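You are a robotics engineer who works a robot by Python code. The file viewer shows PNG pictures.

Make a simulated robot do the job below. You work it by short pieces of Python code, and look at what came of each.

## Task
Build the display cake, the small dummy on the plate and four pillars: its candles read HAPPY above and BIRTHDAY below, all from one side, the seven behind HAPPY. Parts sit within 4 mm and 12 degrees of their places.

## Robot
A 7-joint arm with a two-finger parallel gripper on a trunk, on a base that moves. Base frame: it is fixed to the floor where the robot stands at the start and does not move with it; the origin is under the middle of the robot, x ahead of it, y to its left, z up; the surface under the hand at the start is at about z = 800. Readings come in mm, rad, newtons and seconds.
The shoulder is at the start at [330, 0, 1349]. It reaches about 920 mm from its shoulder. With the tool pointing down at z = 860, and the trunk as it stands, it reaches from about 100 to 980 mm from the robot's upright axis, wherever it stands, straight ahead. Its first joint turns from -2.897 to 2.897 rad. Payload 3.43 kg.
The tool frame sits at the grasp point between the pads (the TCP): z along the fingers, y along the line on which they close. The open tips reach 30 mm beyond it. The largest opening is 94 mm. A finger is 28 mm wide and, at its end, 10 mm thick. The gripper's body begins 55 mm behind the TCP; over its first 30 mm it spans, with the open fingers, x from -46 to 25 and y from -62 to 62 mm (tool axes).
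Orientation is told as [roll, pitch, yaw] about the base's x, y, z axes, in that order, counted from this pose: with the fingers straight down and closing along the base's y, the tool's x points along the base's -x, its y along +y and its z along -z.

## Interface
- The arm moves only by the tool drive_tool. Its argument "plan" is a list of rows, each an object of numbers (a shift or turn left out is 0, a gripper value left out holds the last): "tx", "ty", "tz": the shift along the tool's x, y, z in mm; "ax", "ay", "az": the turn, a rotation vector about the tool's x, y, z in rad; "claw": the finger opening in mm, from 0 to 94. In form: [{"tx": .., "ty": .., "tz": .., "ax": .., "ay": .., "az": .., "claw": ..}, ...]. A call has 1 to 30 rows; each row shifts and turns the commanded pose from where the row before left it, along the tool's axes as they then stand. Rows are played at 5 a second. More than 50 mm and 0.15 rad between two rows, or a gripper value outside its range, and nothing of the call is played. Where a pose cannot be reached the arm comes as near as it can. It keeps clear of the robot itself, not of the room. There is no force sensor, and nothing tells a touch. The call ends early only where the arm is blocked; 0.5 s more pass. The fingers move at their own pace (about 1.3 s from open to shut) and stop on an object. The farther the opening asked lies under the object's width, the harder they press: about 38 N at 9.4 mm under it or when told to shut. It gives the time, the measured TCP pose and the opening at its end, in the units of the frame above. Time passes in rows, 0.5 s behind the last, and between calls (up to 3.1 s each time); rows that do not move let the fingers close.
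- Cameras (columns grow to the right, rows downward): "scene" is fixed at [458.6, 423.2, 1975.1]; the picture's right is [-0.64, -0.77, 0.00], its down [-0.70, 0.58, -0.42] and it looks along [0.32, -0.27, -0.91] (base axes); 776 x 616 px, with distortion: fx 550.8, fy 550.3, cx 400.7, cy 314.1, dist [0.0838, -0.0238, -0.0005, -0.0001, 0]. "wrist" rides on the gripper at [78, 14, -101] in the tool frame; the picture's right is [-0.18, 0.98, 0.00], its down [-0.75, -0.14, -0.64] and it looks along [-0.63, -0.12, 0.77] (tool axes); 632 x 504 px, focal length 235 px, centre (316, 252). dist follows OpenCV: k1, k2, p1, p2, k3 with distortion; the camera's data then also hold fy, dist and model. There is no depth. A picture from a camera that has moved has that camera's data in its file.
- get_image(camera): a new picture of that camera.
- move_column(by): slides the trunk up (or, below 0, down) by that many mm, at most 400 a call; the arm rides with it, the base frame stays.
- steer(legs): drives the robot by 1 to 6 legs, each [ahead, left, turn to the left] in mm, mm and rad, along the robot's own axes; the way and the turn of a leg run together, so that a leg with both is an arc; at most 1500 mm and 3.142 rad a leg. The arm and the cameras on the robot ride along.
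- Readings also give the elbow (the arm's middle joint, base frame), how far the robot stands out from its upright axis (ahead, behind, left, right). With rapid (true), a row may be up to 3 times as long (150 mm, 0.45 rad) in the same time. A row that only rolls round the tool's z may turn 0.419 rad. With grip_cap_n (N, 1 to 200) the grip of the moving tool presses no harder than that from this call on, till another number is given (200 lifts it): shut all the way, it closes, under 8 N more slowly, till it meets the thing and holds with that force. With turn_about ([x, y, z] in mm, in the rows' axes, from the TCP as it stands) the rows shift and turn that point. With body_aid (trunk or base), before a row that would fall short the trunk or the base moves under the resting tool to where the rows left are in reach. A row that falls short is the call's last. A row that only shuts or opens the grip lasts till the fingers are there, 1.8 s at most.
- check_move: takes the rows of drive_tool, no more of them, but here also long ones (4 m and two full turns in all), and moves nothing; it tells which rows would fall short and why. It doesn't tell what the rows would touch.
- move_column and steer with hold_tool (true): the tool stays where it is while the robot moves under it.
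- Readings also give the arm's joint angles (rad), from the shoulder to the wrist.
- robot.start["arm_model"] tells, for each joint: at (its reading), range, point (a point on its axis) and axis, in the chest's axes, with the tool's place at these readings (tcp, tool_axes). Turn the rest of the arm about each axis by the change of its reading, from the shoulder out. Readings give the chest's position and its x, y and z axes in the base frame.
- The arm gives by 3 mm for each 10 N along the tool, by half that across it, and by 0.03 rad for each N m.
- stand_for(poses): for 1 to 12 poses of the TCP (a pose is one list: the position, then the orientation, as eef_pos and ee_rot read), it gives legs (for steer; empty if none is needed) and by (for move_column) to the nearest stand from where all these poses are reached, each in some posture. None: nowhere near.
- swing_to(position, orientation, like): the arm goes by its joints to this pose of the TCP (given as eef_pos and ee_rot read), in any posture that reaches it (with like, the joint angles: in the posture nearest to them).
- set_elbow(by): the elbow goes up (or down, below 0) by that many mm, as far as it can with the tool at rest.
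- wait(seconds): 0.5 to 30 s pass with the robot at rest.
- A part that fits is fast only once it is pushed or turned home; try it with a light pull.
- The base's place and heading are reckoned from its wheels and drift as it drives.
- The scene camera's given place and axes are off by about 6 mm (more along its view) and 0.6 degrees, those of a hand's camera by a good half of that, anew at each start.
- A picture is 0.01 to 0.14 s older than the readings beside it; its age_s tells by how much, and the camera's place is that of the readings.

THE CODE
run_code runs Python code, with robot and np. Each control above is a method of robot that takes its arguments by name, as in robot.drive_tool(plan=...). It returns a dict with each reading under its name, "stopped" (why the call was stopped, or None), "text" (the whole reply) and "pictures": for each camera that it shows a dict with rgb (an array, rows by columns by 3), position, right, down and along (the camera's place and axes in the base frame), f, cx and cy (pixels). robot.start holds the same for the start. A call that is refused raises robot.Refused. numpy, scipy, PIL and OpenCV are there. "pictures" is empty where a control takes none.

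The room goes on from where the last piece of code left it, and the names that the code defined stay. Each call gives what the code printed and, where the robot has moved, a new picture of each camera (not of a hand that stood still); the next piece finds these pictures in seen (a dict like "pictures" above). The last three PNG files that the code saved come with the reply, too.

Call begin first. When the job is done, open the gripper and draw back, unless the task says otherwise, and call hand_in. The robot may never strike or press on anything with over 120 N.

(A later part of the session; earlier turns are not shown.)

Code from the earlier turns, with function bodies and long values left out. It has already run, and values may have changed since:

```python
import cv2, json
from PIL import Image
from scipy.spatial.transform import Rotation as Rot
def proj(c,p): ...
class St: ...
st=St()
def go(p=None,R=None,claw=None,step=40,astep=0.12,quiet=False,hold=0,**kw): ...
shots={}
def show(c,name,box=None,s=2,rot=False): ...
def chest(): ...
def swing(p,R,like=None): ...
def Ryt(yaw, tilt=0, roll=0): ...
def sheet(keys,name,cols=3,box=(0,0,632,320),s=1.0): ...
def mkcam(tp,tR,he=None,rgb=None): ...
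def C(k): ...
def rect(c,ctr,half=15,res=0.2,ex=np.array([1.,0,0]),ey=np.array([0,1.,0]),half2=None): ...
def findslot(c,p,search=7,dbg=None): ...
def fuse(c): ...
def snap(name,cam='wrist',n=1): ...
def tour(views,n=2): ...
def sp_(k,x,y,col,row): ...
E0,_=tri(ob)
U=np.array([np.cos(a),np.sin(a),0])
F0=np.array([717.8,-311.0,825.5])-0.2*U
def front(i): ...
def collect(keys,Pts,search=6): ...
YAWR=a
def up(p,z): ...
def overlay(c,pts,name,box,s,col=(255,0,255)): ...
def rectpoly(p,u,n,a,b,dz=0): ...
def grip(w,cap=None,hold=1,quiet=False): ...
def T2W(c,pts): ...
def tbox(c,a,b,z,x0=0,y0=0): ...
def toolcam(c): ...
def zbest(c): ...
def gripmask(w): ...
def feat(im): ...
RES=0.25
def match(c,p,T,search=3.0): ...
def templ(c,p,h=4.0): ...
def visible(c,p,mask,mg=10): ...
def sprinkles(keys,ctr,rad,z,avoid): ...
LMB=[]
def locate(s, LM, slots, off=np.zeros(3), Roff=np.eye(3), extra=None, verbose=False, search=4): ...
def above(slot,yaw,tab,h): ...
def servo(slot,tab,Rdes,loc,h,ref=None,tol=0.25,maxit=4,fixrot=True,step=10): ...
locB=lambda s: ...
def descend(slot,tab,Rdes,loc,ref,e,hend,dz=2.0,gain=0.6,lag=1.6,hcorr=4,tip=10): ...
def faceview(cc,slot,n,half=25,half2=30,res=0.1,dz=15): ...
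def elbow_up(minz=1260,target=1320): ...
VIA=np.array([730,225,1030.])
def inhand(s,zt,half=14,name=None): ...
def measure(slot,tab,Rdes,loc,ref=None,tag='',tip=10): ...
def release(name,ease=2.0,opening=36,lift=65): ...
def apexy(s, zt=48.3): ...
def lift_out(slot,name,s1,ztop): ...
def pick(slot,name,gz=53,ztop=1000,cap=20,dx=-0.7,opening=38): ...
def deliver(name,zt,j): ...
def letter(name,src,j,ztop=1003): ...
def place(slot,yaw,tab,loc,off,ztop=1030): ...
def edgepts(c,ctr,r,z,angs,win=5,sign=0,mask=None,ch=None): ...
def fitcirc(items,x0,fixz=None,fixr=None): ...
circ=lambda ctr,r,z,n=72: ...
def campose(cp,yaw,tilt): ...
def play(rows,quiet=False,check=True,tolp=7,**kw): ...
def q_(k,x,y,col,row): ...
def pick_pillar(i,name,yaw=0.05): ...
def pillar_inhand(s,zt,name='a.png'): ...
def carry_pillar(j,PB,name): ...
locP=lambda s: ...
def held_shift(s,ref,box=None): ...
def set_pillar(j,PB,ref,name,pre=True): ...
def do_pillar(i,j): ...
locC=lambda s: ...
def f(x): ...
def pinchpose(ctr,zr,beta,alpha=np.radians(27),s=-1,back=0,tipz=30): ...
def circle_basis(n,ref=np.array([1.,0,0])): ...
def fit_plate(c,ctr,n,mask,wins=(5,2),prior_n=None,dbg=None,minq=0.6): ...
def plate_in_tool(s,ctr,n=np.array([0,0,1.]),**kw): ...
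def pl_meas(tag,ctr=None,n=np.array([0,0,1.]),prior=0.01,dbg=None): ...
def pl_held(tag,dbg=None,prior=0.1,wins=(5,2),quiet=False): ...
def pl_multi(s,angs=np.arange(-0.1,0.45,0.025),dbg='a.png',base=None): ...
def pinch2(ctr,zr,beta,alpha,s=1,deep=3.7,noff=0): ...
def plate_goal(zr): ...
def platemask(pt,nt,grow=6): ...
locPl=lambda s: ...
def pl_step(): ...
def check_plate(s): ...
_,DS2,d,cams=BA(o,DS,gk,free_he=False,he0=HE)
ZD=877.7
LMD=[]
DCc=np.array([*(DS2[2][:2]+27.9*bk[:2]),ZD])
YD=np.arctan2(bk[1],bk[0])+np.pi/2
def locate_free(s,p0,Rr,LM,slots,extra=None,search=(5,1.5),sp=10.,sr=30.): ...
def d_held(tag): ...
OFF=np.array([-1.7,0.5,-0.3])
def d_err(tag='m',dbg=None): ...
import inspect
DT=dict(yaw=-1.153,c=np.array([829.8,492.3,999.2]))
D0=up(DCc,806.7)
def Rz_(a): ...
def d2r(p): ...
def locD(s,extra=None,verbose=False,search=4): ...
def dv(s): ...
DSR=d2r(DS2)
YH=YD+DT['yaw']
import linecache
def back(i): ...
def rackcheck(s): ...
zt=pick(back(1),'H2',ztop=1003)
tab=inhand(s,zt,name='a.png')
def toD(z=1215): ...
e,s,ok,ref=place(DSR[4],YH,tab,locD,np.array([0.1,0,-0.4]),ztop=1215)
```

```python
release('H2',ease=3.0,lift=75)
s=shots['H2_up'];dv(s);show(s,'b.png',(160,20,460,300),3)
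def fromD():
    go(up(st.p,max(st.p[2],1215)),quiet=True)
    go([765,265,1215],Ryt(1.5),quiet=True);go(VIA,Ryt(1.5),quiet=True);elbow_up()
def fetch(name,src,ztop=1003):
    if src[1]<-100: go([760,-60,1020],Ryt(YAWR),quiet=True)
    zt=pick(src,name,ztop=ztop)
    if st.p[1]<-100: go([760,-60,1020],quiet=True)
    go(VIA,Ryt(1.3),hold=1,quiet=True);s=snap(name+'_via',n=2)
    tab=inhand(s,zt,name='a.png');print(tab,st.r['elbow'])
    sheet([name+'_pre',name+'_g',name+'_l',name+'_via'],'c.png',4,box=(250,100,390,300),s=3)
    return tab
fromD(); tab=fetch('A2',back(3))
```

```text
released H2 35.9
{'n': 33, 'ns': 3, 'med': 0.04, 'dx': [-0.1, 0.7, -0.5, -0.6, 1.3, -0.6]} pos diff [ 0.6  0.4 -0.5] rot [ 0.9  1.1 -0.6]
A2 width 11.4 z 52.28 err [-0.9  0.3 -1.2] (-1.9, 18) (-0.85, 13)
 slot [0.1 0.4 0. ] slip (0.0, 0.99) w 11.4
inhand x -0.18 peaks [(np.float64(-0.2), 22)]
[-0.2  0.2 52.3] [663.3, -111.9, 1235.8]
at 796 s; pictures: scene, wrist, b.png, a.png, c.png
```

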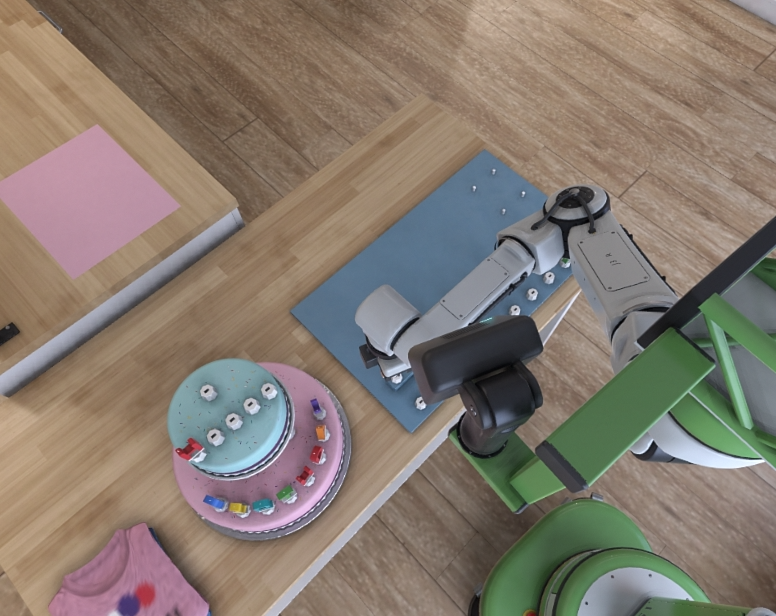

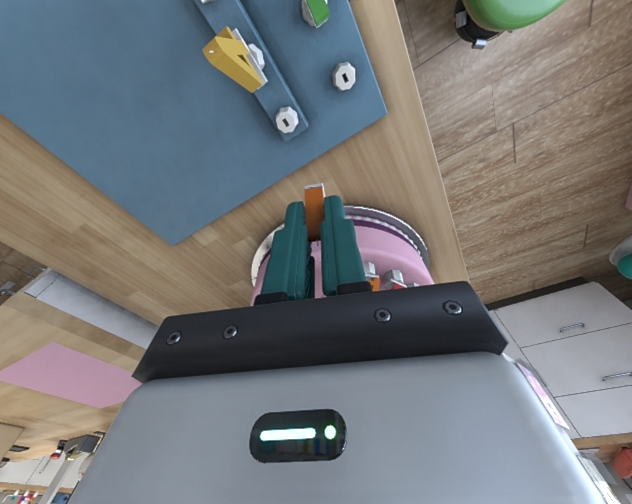

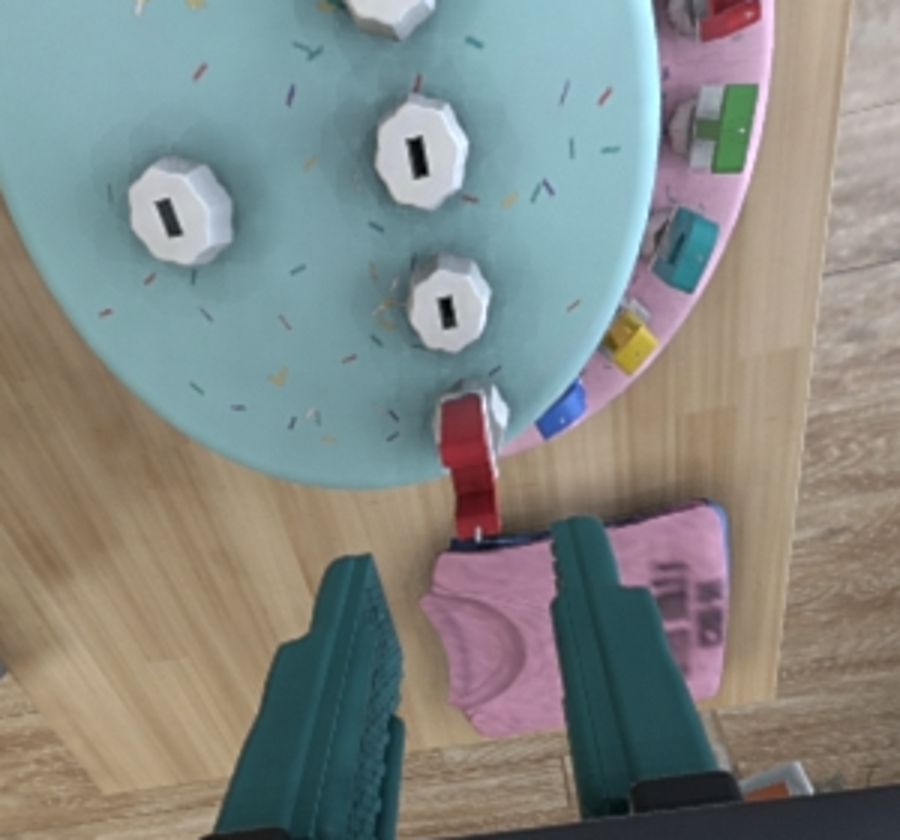

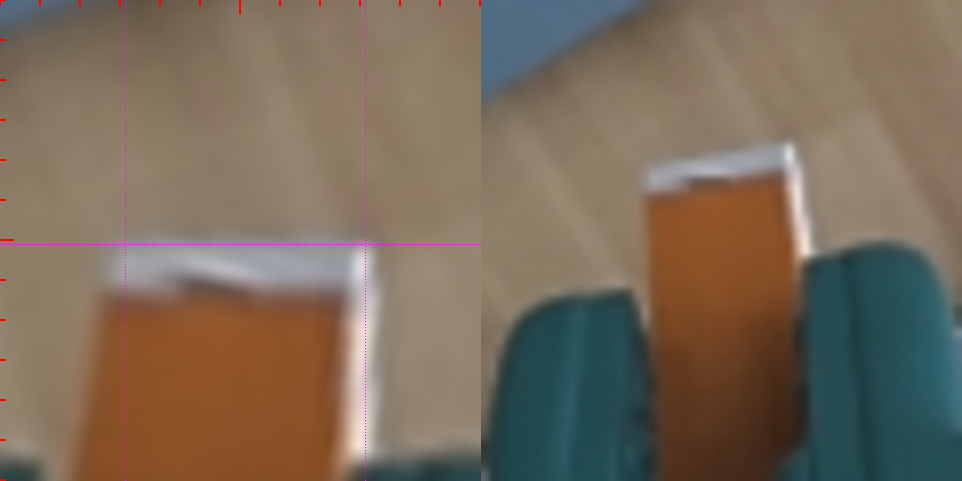

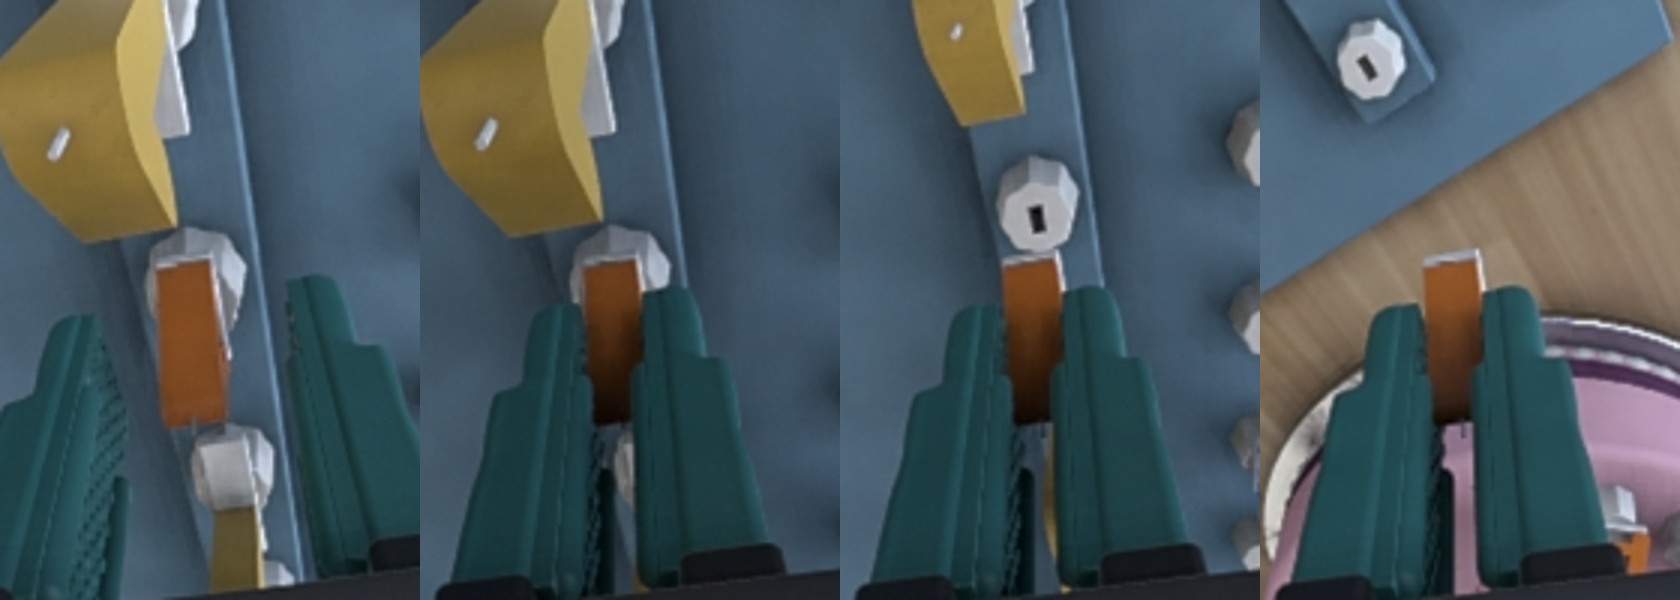

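```python
def placeD(k,tab,ztop=1215,hend=-2.6):
    elbow_up(); toD(ztop)
    slot=DSR[k];Rd=Ryt(YH);p=slot-np.array([0.1,0,-0.4])+[0,0,24]-Rd@tab
    go(up(p,ztop),Rd,quiet=True);go(p,Rd,step=20,hold=2,quiet=True)
    ref=snap('ref')
    e,s=servo(slot,tab,Rd,locD,20,ref,tol=0.6,maxit=3)
    e,s,ok=descend(slot,tab,Rd,locD,ref,e,hend,dz=2.0,gain=0.5,hcorr=13,lag=1.7)
    print('\n',e,ok,st.r['elbow'])
    return e,s,ok,ref
e,s,ok,ref=placeD(3,tab)
show(s,'a.png',(200,60,440,300),3)
if e[2]<2:
    release('A2',ease=2.0,lift=75);s=shots['A2_up'];dv(s);show(s,'b.png',(160,20,460,300),3)
```

```text
[h23.5 x0.1 y-2.8 lag-0.9 n28] [h19.9 x0.3 y0.6 lag-1.0 n30] [h19.9 x-0.4 y-0.6 lag-1.0 n30] [h20.5 x0.3 y0.2 lag-0.4 n31] [h18.3 x0.0 y1.3 lag-0.6 n30] [h16.3 x0.8 y0.2 lag-0.6 n29] [h14.7 x-0.4 y0.1 lag-0.3 n30] [h12.8 x-0.5 y-0.3 lag-0.1 n29] [h11.1 x-0.3 y0.2 lag0.2 n29] [h8.7 x-0.5 y-0.1 lag-0.3 n29] [h7.2 x-0.5 y-0.1 lag0.3 n28] [h4.4 x-0.5 y-0.0 lag-0.5 n29] [h2.9 x-0.5 y-0.1 lag0.0 n27] [h0.4 x-0.4 y0.5 lag-0.5 n26 slip-0.25] [h-0.7 x-0.4 y0.5 lag0.4 n26] [h-0.8 x-0.4 y0.5 lag2.3 n26 slip-0.25] contact? 2.93 (-0.25, 0.98)

 [-0.5  0.4 -0.8] False [748.9, 186.5, 1376.1]

released A2 36.5
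{'n': 33, 'ns': 3, 'med': 0.05, 'dx': [0.0, 1.2, -0.6, -0.6, 0.5, -4.7]} pos diff [ 1.1  0.5 -0.6] rot [ 0.2  0.8 -4.7]
at 814 s; pictures: scene, wrist, a.png, b.png
```

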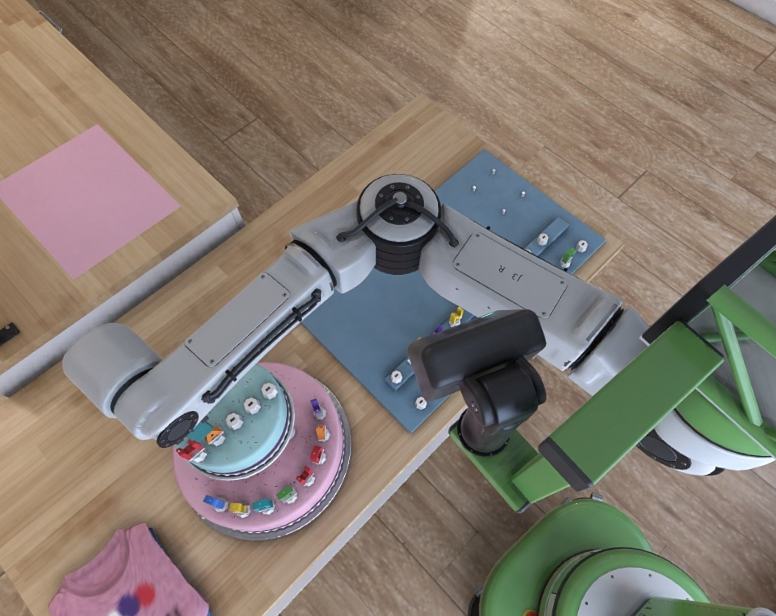

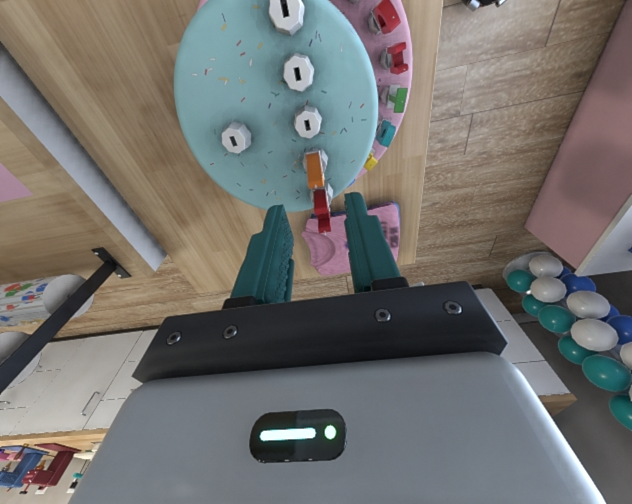

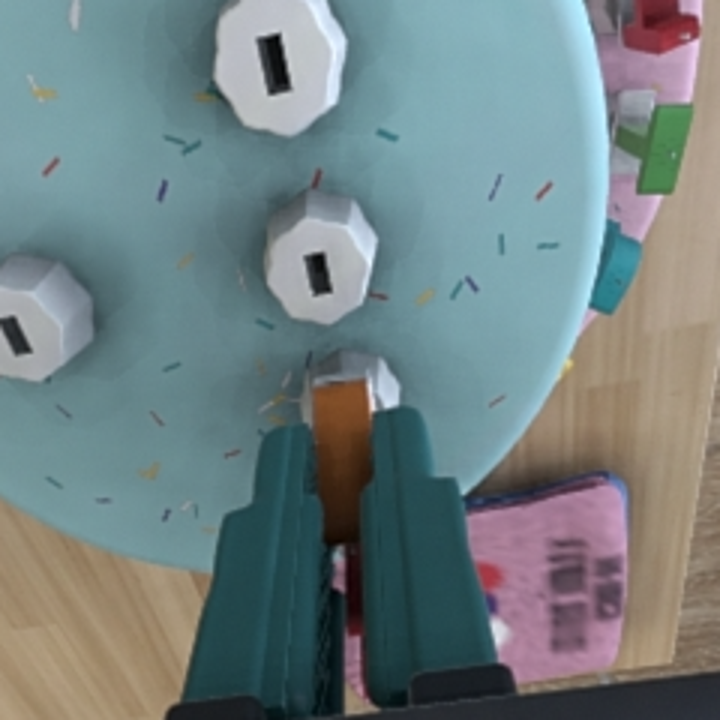

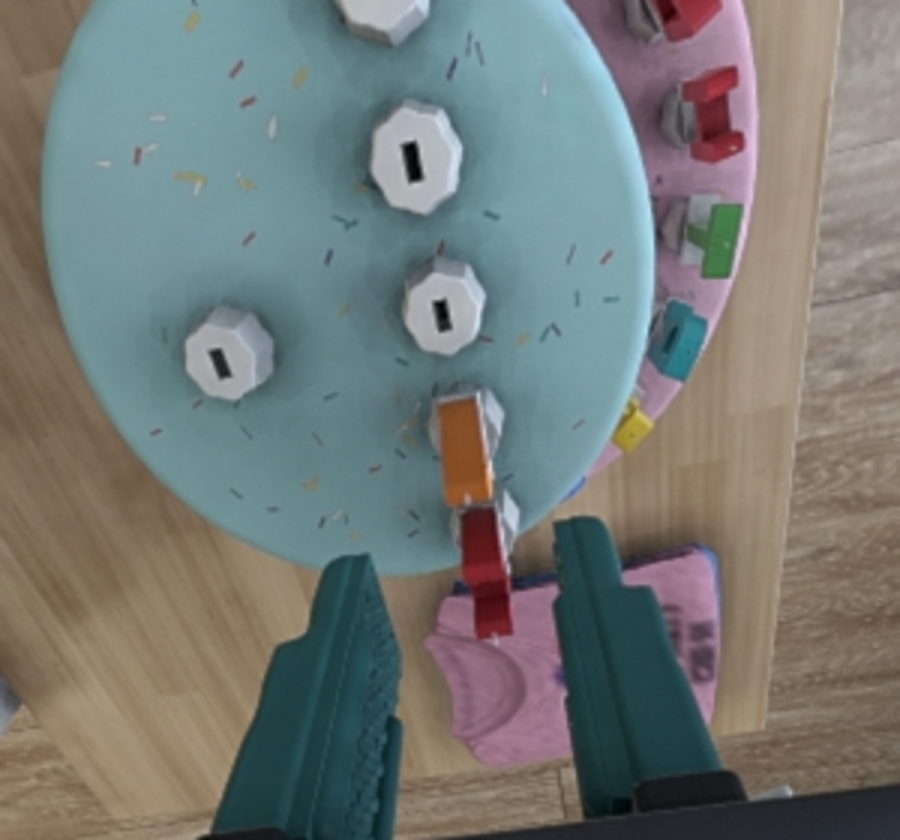

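```python
fromD(); tab=fetch('P1',front(0))
```

```text
P1 width 11.8 z 51.75 err [-3.   0.6 -2.2] (-0.75, 15) (-0.85, 16)
 slot [-1.8 -0.4  0. ] slip (0.25, 0.98) w 11.8
inhand x -0.28 peaks [(np.float64(-0.3), 22)]
[-0.3  0.2 51.7] [672.4, -112.9, 1252.5]
at 836 s; pictures: scene, wrist, a.png, c.png
```

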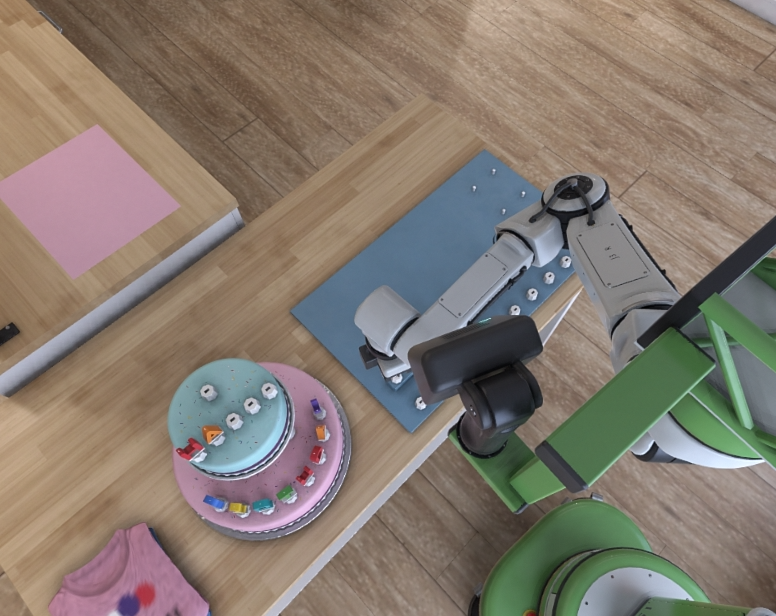

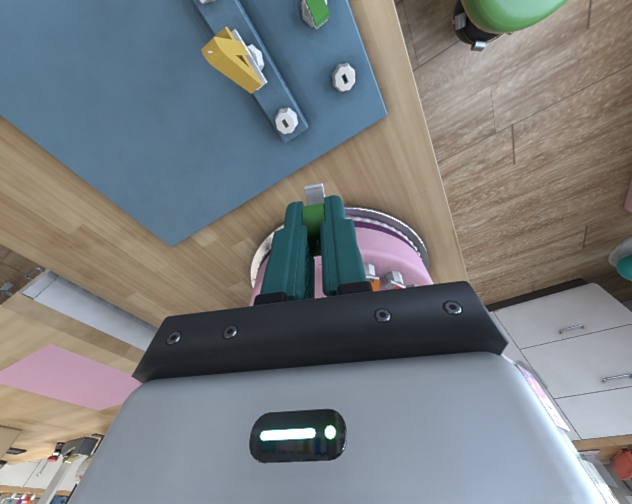

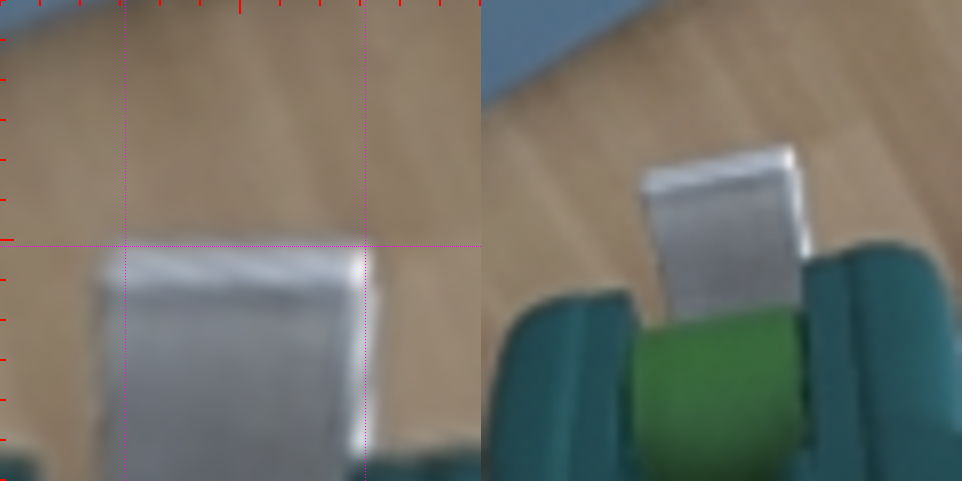

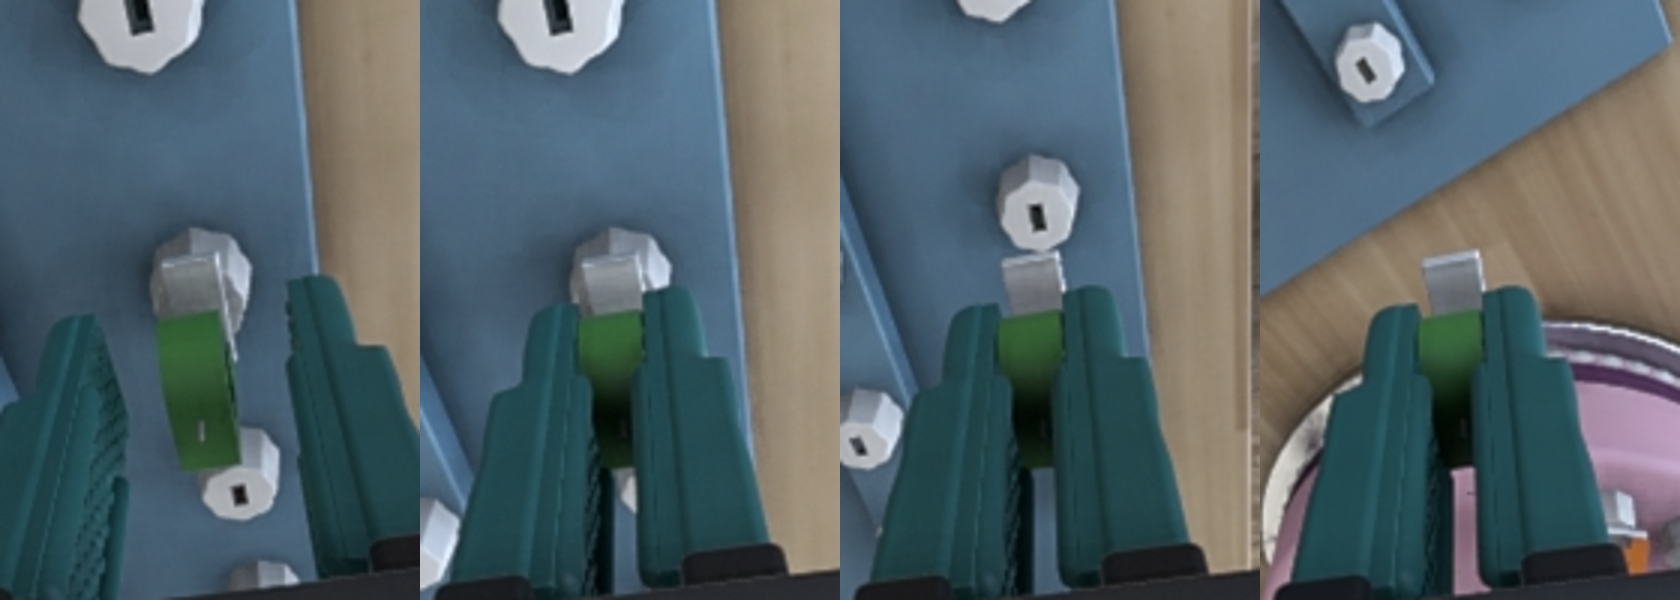

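```python
e,s,ok,ref=placeD(2,tab)
show(s,'a.png',(200,60,440,300),3)
if e[2]<2:
    release('P1',ease=2.0,lift=75);s=shots['P1_up'];dv(s);show(s,'b.png',(160,20,460,300),3)
```

```text
[h24.1 x0.7 y-2.0 lag-0.3 n19] [h19.5 x0.2 y0.1 lag-0.8 n18] [h18.0 x0.1 y-0.1 lag-0.3 n18] [h15.5 x-0.8 y0.5 lag-0.8 n18] [h13.9 x-0.2 y-0.4 lag-0.4 n18] [h11.7 x0.4 y-0.2 lag-0.6 n18] [h9.3 x-1.0 y0.4 lag-1.0 n18] [h7.5 x-1.0 y0.4 lag-0.7 n18] [h5.5 x-1.1 y-0.0 lag-0.8 n18] [h3.5 x-1.0 y-0.0 lag-0.8 n17] [h1.9 x-1.1 y-0.0 lag-0.3 n17] [h-0.5 x-1.2 y-0.1 lag-0.7 n17] [h-2.3 x-1.3 y-0.1 lag-0.6 n17] [h-2.3 x-1.3 y-0.1 lag-0.1 n17] [h-2.3 x-1.2 y0.0 lag0.4 n17] [h-2.3 x-1.2 y0.0 lag1.0 n17] [h-2.3 x-1.2 y0.0 lag1.4 n17] contact? 1.71 (0.0, 0.99)

 [-0.1  1.1 -2.3] False [756.3, 150.1, 1370.6]

released P1 35.6
{'n': 24, 'ns': 3, 'med': 0.03, 'dx': [-0.2, 1.4, -1.5, -0.7, 0.3, -9.5]} pos diff [ 1.2  0.8 -1.5] rot [-0.1  0.8 -9.5]
at 853 s; pictures: scene, wrist, a.png, b.png
```

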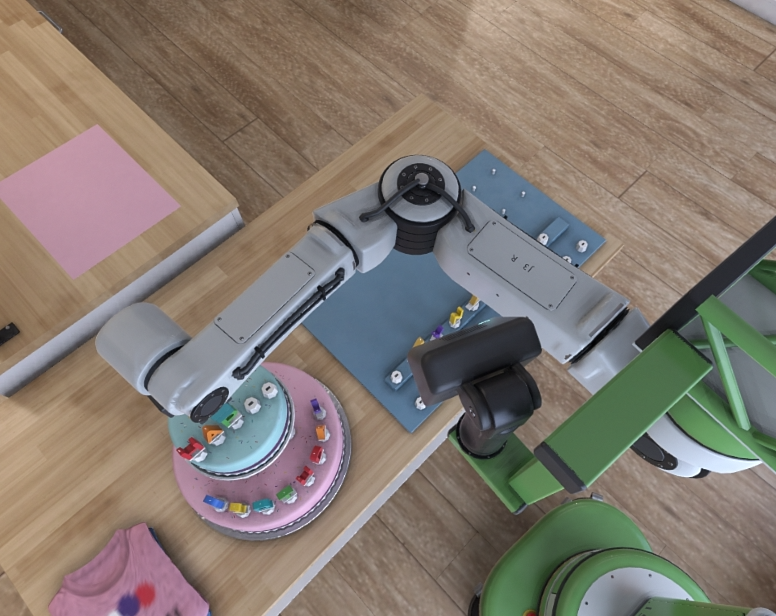

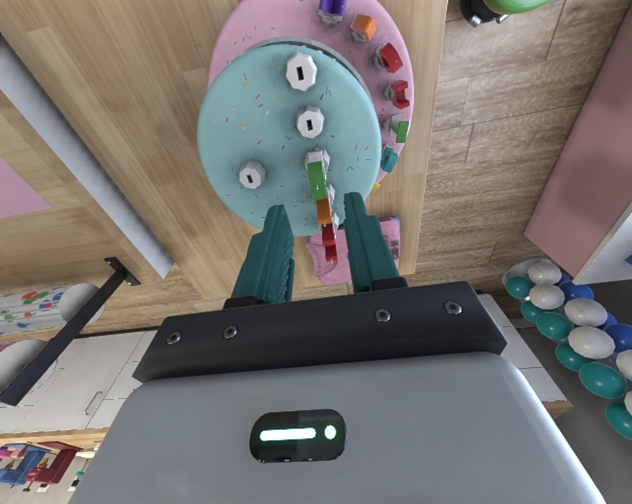

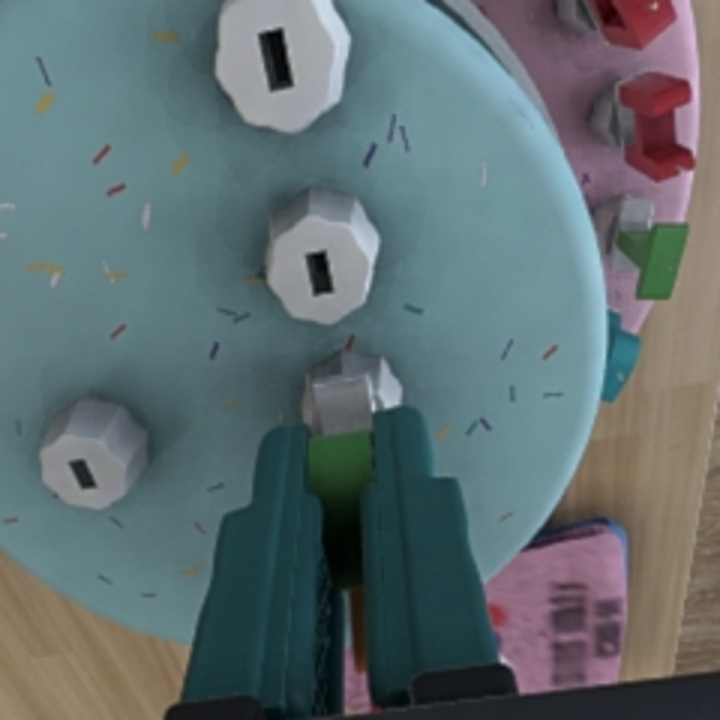

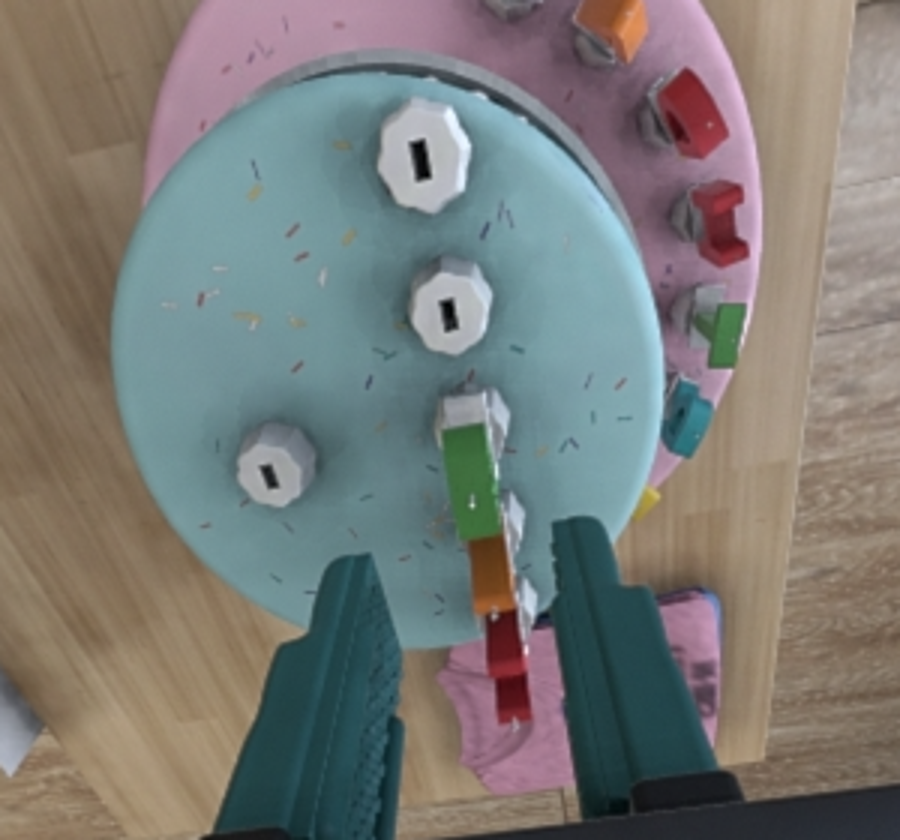

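```python
def dummy_pose(s,useB=False):
    pr=0.6*s['ap']+0.4*s['cp'];Rr=s['aR']
    inf=None
    if useB:
        pb,Rb,inf=locate(s,LMB,[],OFF,search=4)
        if inf: pr,Rr=pb-OFF,Rb
    Ro=Rz_(-DT['yaw']);off=D0-Ro@DT['c']
    pm,Rm,info=locate_free(s,Ro@pr+off,Ro@Rr,LMD,DS2)
    Rmr=Rr@Rm.T  # map->robot
    top=up(DCc,877.7)
    ctop=pr+Rmr@(top-pm); rv=Rot.from_matrix(Rmr).as_euler('xyz')
    print('top ctr',np.round(ctop,2),'rpy',np.round(rv,4).tolist(),info,inf)
    return ctop,rv
for k in ['d_top','dt1','dt2','dt3','H2_up','A2_up','P1_up']:
    print(k,end=' ');dummy_pose(shots[k])
s=snap('dp1',n=3);dummy_pose(s)
robot.wait(seconds=10);s=snap('dp2',n=3);dummy_pose(s)
go((806,440,1215),hold=2,quiet=True);s=snap('dp3',n=3);dummy_pose(s);dummy_pose(s,True);dummy_pose(shots['dt3'],True)
```

```text
d_top top ctr [ 829.5  492.4 1070.6] rpy [0.0019, -0.0006, -1.1547] {'n': 21, 'ns': 6, 'med': 0.04} None
dt1 top ctr [ 829.7  492.2 1070.5] rpy [0.0001, -0.0011, -1.1544] {'n': 35, 'ns': 5, 'med': 0.04} None
dt2 top ctr [ 829.8  492.3 1071. ] rpy [-0.0006, -0.0003, -1.1542] {'n': 26, 'ns': 5, 'med': 0.03} None
dt3 top ctr [ 829.7  492.  1070.5] rpy [0.0007, -0.0002, -1.1535] {'n': 12, 'ns': 5, 'med': 0.03} None
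H2_up top ctr [ 829.4  491.8 1070.8] rpy [0.0019, -0.0031, -1.1525] {'n': 33, 'ns': 3, 'med': 0.04} None
A2_up top ctr [ 829.   492.  1070.8] rpy [0.0015, -0.001, -1.1482] {'n': 34, 'ns': 3, 'med': 0.05} None
P1_up top ctr [ 828.7  491.8 1071.7] rpy [0.0015, -0.0005, -1.1434] {'n': 25, 'ns': 3, 'med': 0.04} None
top ctr [ 828.7  491.8 1071.7] rpy [0.0014, -0.0003, -1.1434] {'n': 25, 'ns': 3, 'med': 0.03} None
top ctr [ 828.7  491.7 1072. ] rpy [0.0012, 0.0, -1.1433] {'n': 26, 'ns': 3, 'med': 0.03} None
top ctr [ 829.2  491.  1071.3] rpy [-0.0015, 0.0, -1.1436] {'n': 13, 'ns': 2, 'med': 0.03} None
top ctr [ 829.3  490.9 1071. ] rpy [-0.001, -0.0006, -1.1421] {'n': 13, 'ns': 2, 'med': 0.03} {'n': 16, 'ns': 0, 'med': 0.05, 'dx': [0.1, -0.1, -0.3, -0.2, -0.4, 1.5]}
top ctr [ 829.2  492.6 1070.9] rpy [0.0012, -0.0004, -1.1524] {'n': 12, 'ns': 5, 'med': 0.03} {'n': 17, 'ns': 0, 'med': 0.05, 'dx': [-0.5, 0.5, 0.4, -0.1, -0.4, 1.1]}
at 864 s; pictures: scene, wrist
```

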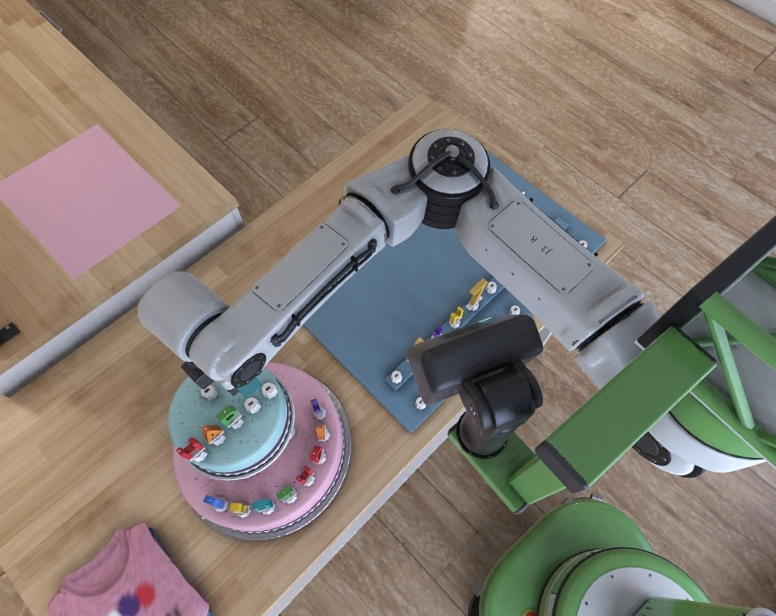

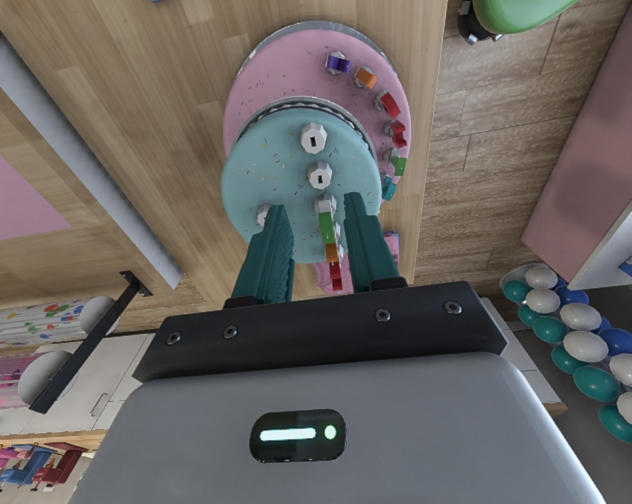

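```python
DT=dict(yaw=-1.1435,c=np.array([829.0,491.5,999.5]));DSR=d2r(DS2);YH=YD+DT['yaw']
fromD(); tab=fetch('P2',front(7),ztop=998)
```

```text
P2 width 11.9 z 51.85 err [ 1.  -0.5 -1.7] (-0.3, 13) (0.35, 10)
 slot [0.4 0.2 0. ] slip (0.0, 0.97) w 11.9
inhand x -1.03 peaks [(np.float64(-1.1), 24)]
[-1.   0.2 51.8] [692.2, -111.9, 1294.7]
at 877 s; pictures: scene, wrist, a.png, c.png
```

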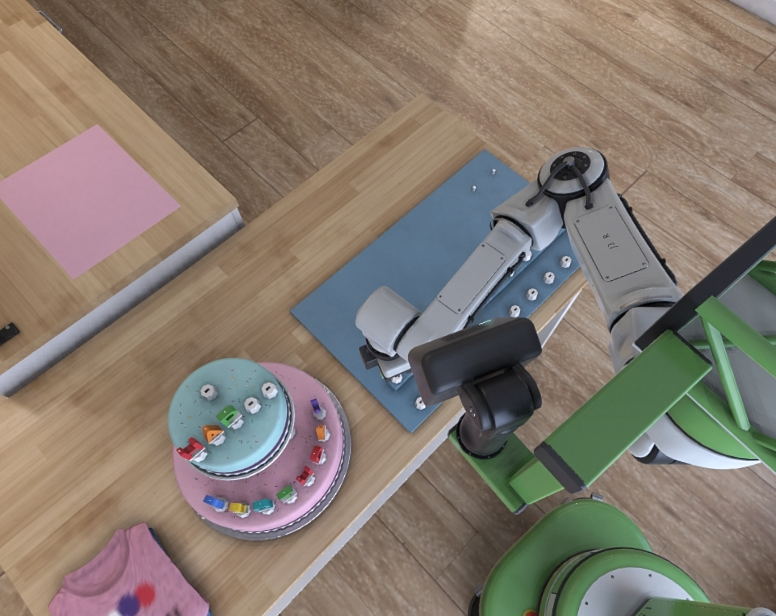

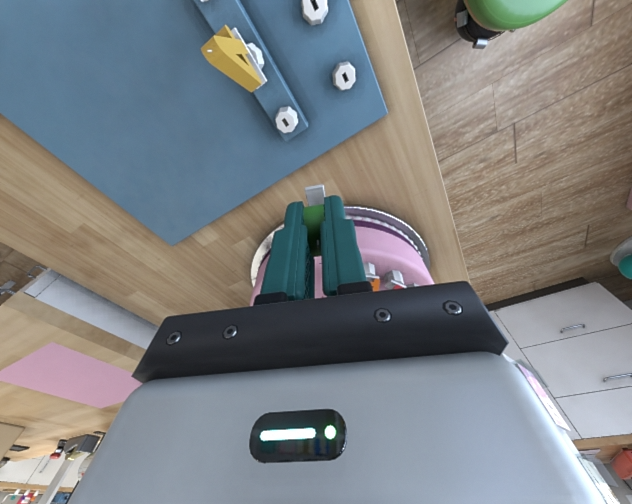

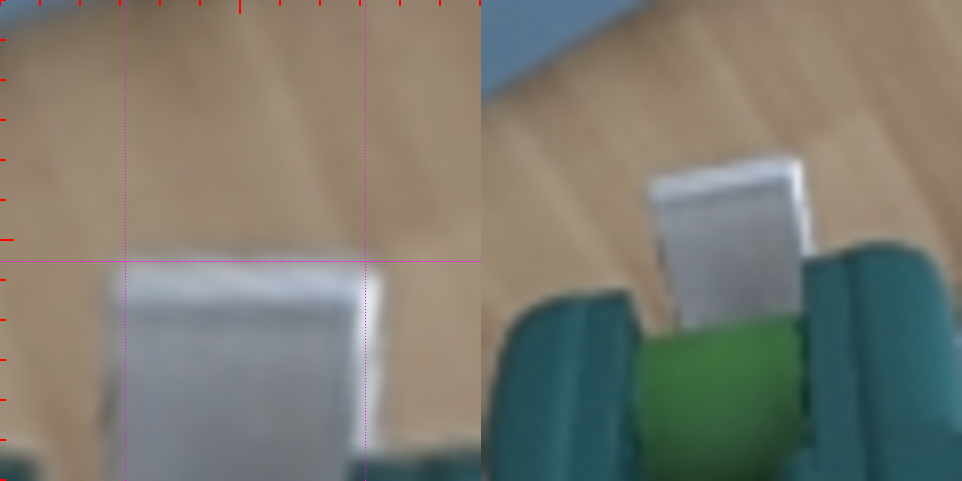

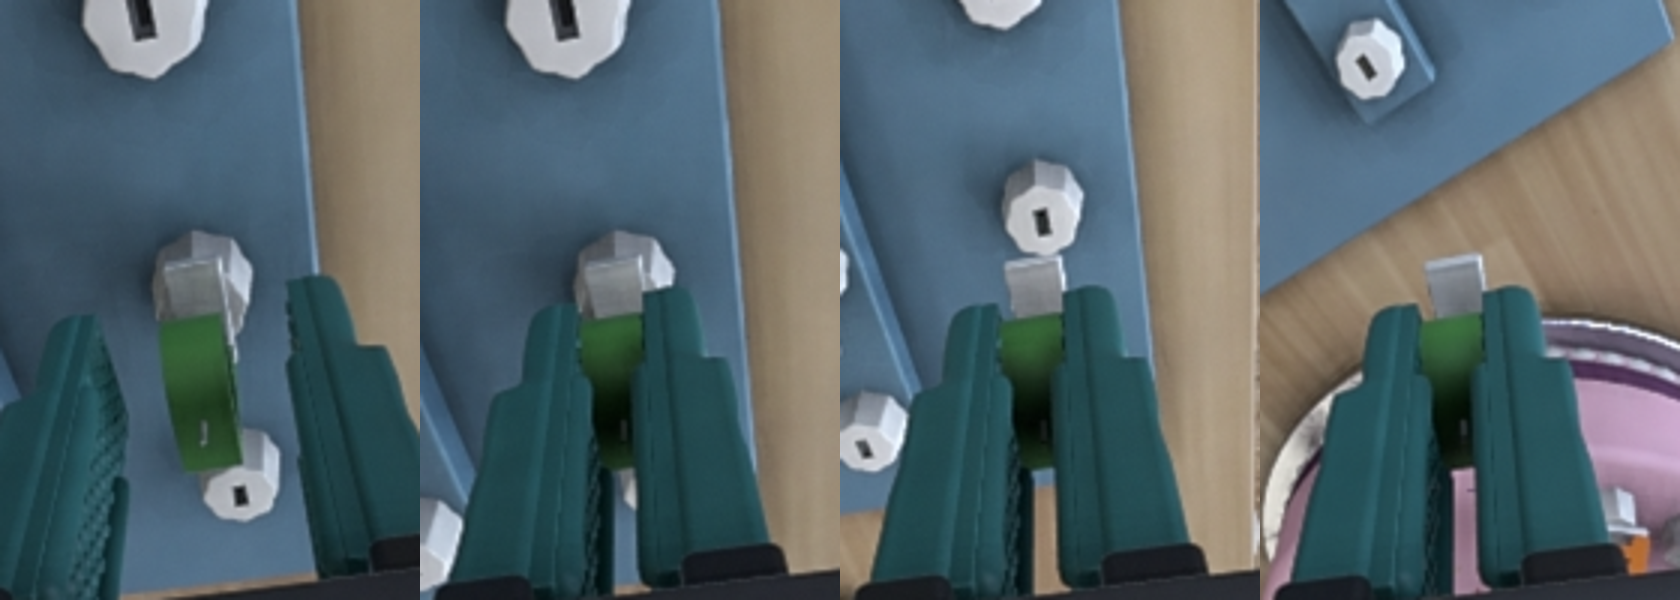

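```python
e,s,ok,ref=placeD(1,tab+[0.55,0,0])
show(s,'a.png',(200,60,440,300),3)
if e[2]<2:
    release('P2',ease=2.0,lift=75);s=shots['P2_up'];dummy_pose(s);show(s,'b.png',(160,20,460,300),3)
```

```text
[h23.5 x0.1 y-1.9 lag-0.9 n11] [h20.3 x0.9 y0.2 lag-0.6 n10] [h19.9 x-0.9 y0.4 lag-1.0 n10] [h20.4 x0.4 y0.1 lag-0.5 n10] [h17.8 x0.4 y-0.3 lag-1.0 n10] [h16.4 x-0.4 y0.1 lag-0.5 n10] [h14.0 x-0.4 y-0.1 lag-0.8 n10] [h13.2 x0.2 y0.3 lag0.4 n10] [h10.2 x0.1 y0.1 lag-0.6 n10] [h8.2 x-0.0 y-0.2 lag-0.6 n10 slip0.25] [h6.3 x-0.2 y-0.2 lag-0.6 n10 slip0.25] [h4.1 x-0.4 y-0.2 lag-0.8 n10 slip0.25] [h2.1 x-0.5 y-0.2 lag-0.7 n10 slip0.25] [h0.6 x0.1 y0.0 lag-0.2 n10 slip0.25] [h-1.0 x0.1 y-0.2 lag0.2 n10 slip0.25] [h-1.0 x0.1 y-0.2 lag2.0 n10 slip0.50] contact? 2.97 (0.5, 0.98)

 [ 0.2 -0.1 -1. ] False [762.0, 113.1, 1368.9]

released P2 35.8
top ctr [ 829.6  491.2 1070.9] rpy [-0.0005, -0.0004, -1.1425] {'n': 14, 'ns': 1, 'med': 0.04} None
at 893 s; pictures: scene, wrist, a.png, b.png
```

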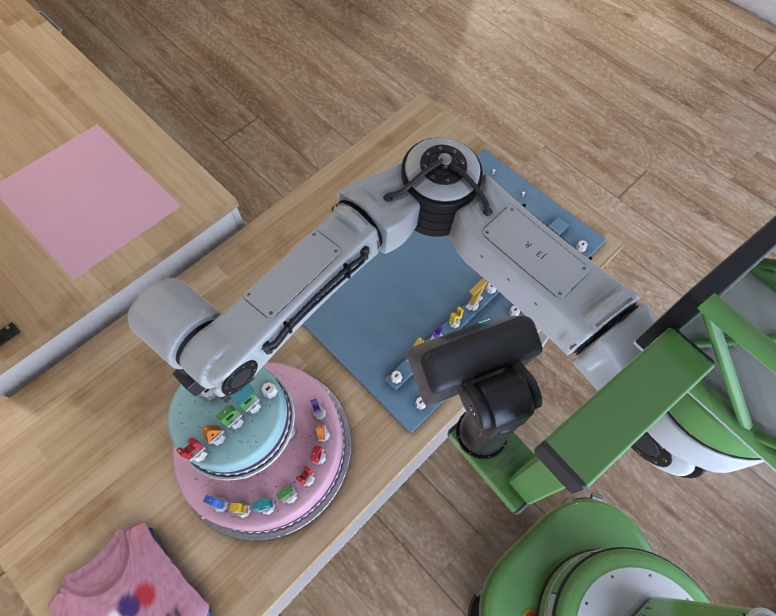

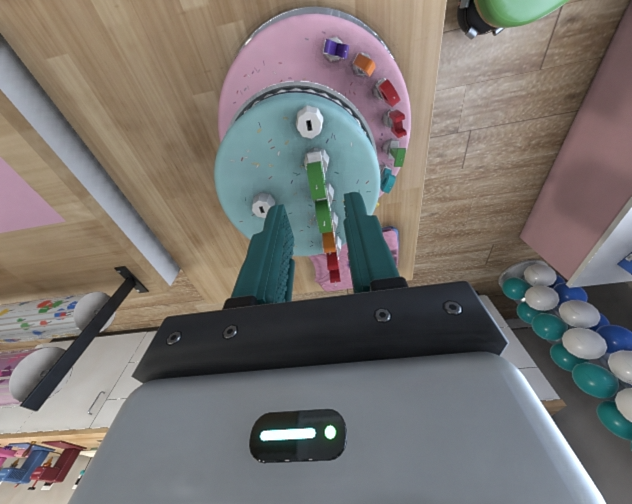

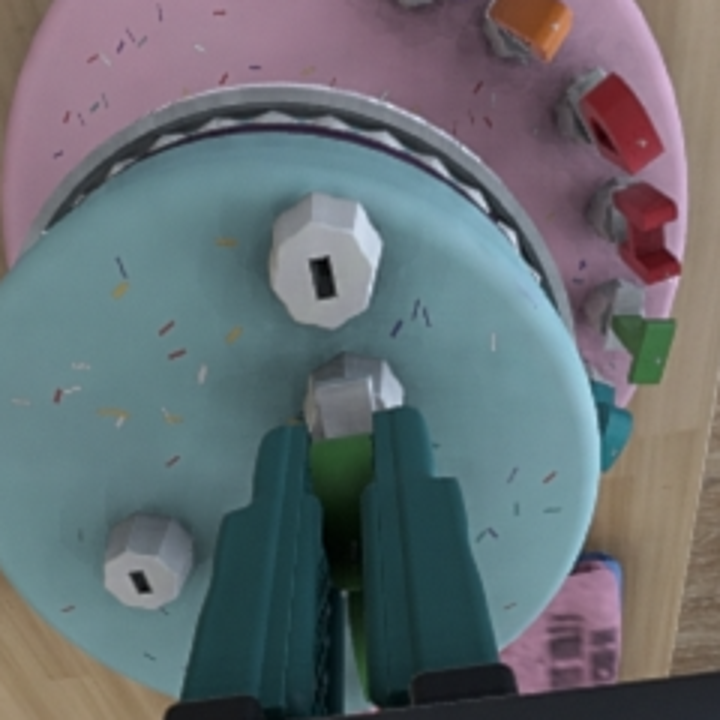

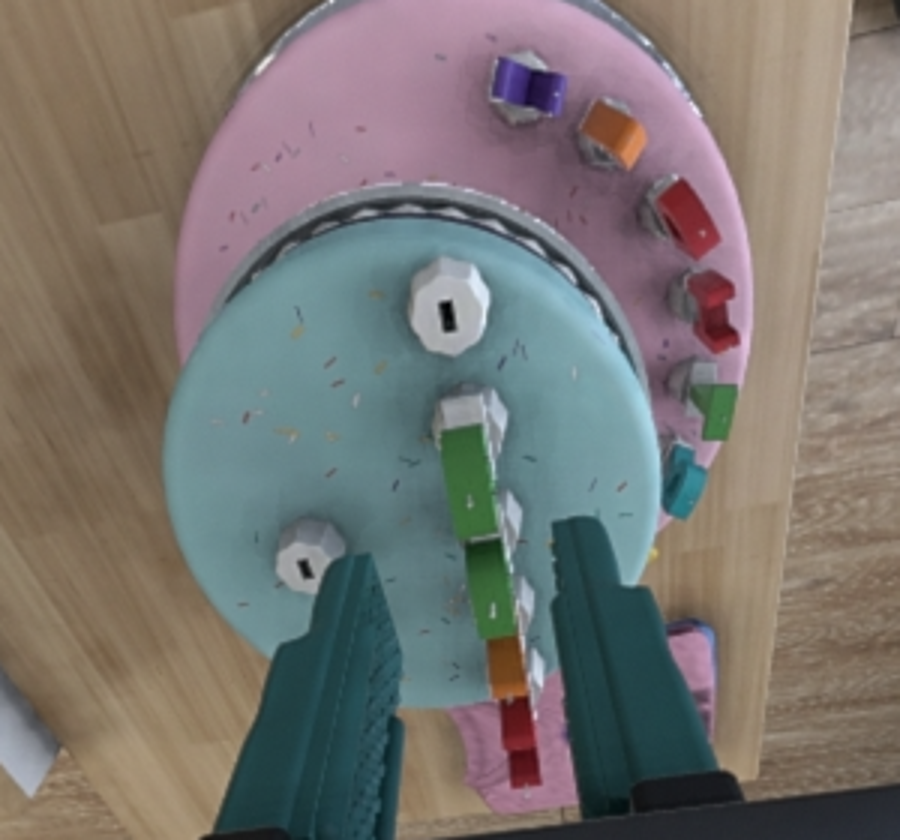

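```python
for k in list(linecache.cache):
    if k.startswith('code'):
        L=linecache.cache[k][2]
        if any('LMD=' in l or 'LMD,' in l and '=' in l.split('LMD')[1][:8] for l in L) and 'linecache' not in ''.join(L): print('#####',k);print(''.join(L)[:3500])
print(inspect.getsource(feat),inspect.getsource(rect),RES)
# which landmarks would be visible at the Y socket
Ro=Rz_(-DT['yaw']);off=D0-Ro@DT['c']
for h in (20,0):
    c=mkcam(Ro@(DSR[0]+[0,0,52+h])+off,Ro@Ryt(YH));m=gripmask(11.7)
    print(h,[i for i,(q,T) in enumerate(LMD) if visible(c,q,m)],[i for i,q in enumerate(DS2) if visible(c,q,m)])
```

```text
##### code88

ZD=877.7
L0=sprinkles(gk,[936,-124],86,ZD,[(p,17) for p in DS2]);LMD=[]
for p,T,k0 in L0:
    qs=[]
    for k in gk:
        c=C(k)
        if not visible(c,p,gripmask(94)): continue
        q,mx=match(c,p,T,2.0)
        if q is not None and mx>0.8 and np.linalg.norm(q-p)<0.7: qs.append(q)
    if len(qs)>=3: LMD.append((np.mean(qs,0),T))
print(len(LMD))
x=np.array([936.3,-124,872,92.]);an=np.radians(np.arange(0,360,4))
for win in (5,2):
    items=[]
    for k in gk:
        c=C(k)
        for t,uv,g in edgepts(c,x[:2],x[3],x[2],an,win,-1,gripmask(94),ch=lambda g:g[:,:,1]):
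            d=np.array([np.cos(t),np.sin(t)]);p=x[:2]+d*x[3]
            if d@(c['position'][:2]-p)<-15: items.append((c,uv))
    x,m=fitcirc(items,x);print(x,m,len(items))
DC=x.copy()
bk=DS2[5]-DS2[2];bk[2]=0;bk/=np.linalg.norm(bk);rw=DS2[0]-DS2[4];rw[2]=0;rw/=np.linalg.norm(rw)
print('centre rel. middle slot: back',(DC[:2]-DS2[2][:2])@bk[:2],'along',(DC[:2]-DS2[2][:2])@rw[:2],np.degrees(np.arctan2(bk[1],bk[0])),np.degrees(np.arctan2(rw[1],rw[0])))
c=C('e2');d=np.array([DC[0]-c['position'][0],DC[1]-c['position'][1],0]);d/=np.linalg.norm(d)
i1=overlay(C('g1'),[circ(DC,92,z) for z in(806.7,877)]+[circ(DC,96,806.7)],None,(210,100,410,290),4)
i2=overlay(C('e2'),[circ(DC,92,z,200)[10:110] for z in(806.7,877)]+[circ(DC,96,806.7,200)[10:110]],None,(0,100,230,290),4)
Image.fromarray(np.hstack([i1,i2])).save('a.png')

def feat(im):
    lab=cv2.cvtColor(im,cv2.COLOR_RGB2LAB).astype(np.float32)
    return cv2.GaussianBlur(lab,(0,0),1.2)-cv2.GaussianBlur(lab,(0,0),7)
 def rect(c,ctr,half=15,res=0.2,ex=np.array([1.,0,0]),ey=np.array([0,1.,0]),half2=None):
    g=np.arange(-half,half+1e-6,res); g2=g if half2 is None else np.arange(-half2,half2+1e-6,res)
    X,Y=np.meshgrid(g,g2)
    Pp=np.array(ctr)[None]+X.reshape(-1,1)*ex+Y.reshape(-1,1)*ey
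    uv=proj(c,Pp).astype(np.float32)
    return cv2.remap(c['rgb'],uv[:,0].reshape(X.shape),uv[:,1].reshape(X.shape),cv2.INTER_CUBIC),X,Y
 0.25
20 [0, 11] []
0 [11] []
at 893 s; pictures: none, as the robot has not moved
```

```python
def mapcam(s):
    Ro=Rz_(-DT['yaw']);off=D0-Ro@DT['c'];pr=0.6*s['ap']+0.4*s['cp']
    pm,Rm,info=locate_free(s,Ro@pr+off,Ro@s['aR'],LMD,DS2);return mkcam(pm,Rm,rgb=s['rgb'])
c0=mapcam(shots['dp2'])
cv_=mkcam(Ro@(DSR[0]+[0,0,52+10])+off,Ro@Ryt(YH))
# synthesize the expected view of the dummy's top
uu,vv=np.meshgrid(np.arange(200,440,0.25),np.arange(120,320,0.25))
d=cv_['along'][None,None]+((uu-cv_['cx'])/cv_['f'])[...,None]*cv_['right']+((vv-cv_['cy'])/cv_['f'])[...,None]*cv_['down']
P=cv_['position']+d*((ZD-cv_['position'][2])/d[...,2])[...,None]
uv=proj(c0,P.reshape(-1,3)).astype(np.float32).reshape(*uu.shape,2)
im=cv2.remap(c0['rgb'],uv[...,0],uv[...,1],cv2.INTER_CUBIC)
m=gripmask(11.7)[vv.astype(int),uu.astype(int)]>0;im[m]=(im[m]*0.6).astype(np.uint8)
for q,T in LMD:
    u,v=proj(cv_,q);cv2.circle(im,(int((u-200)*4),int((v-120)*4)),16,(255,0,255),1)
Image.fromarray(im).save('a.png')
```

```text
at 893 s; pictures: a.png
```

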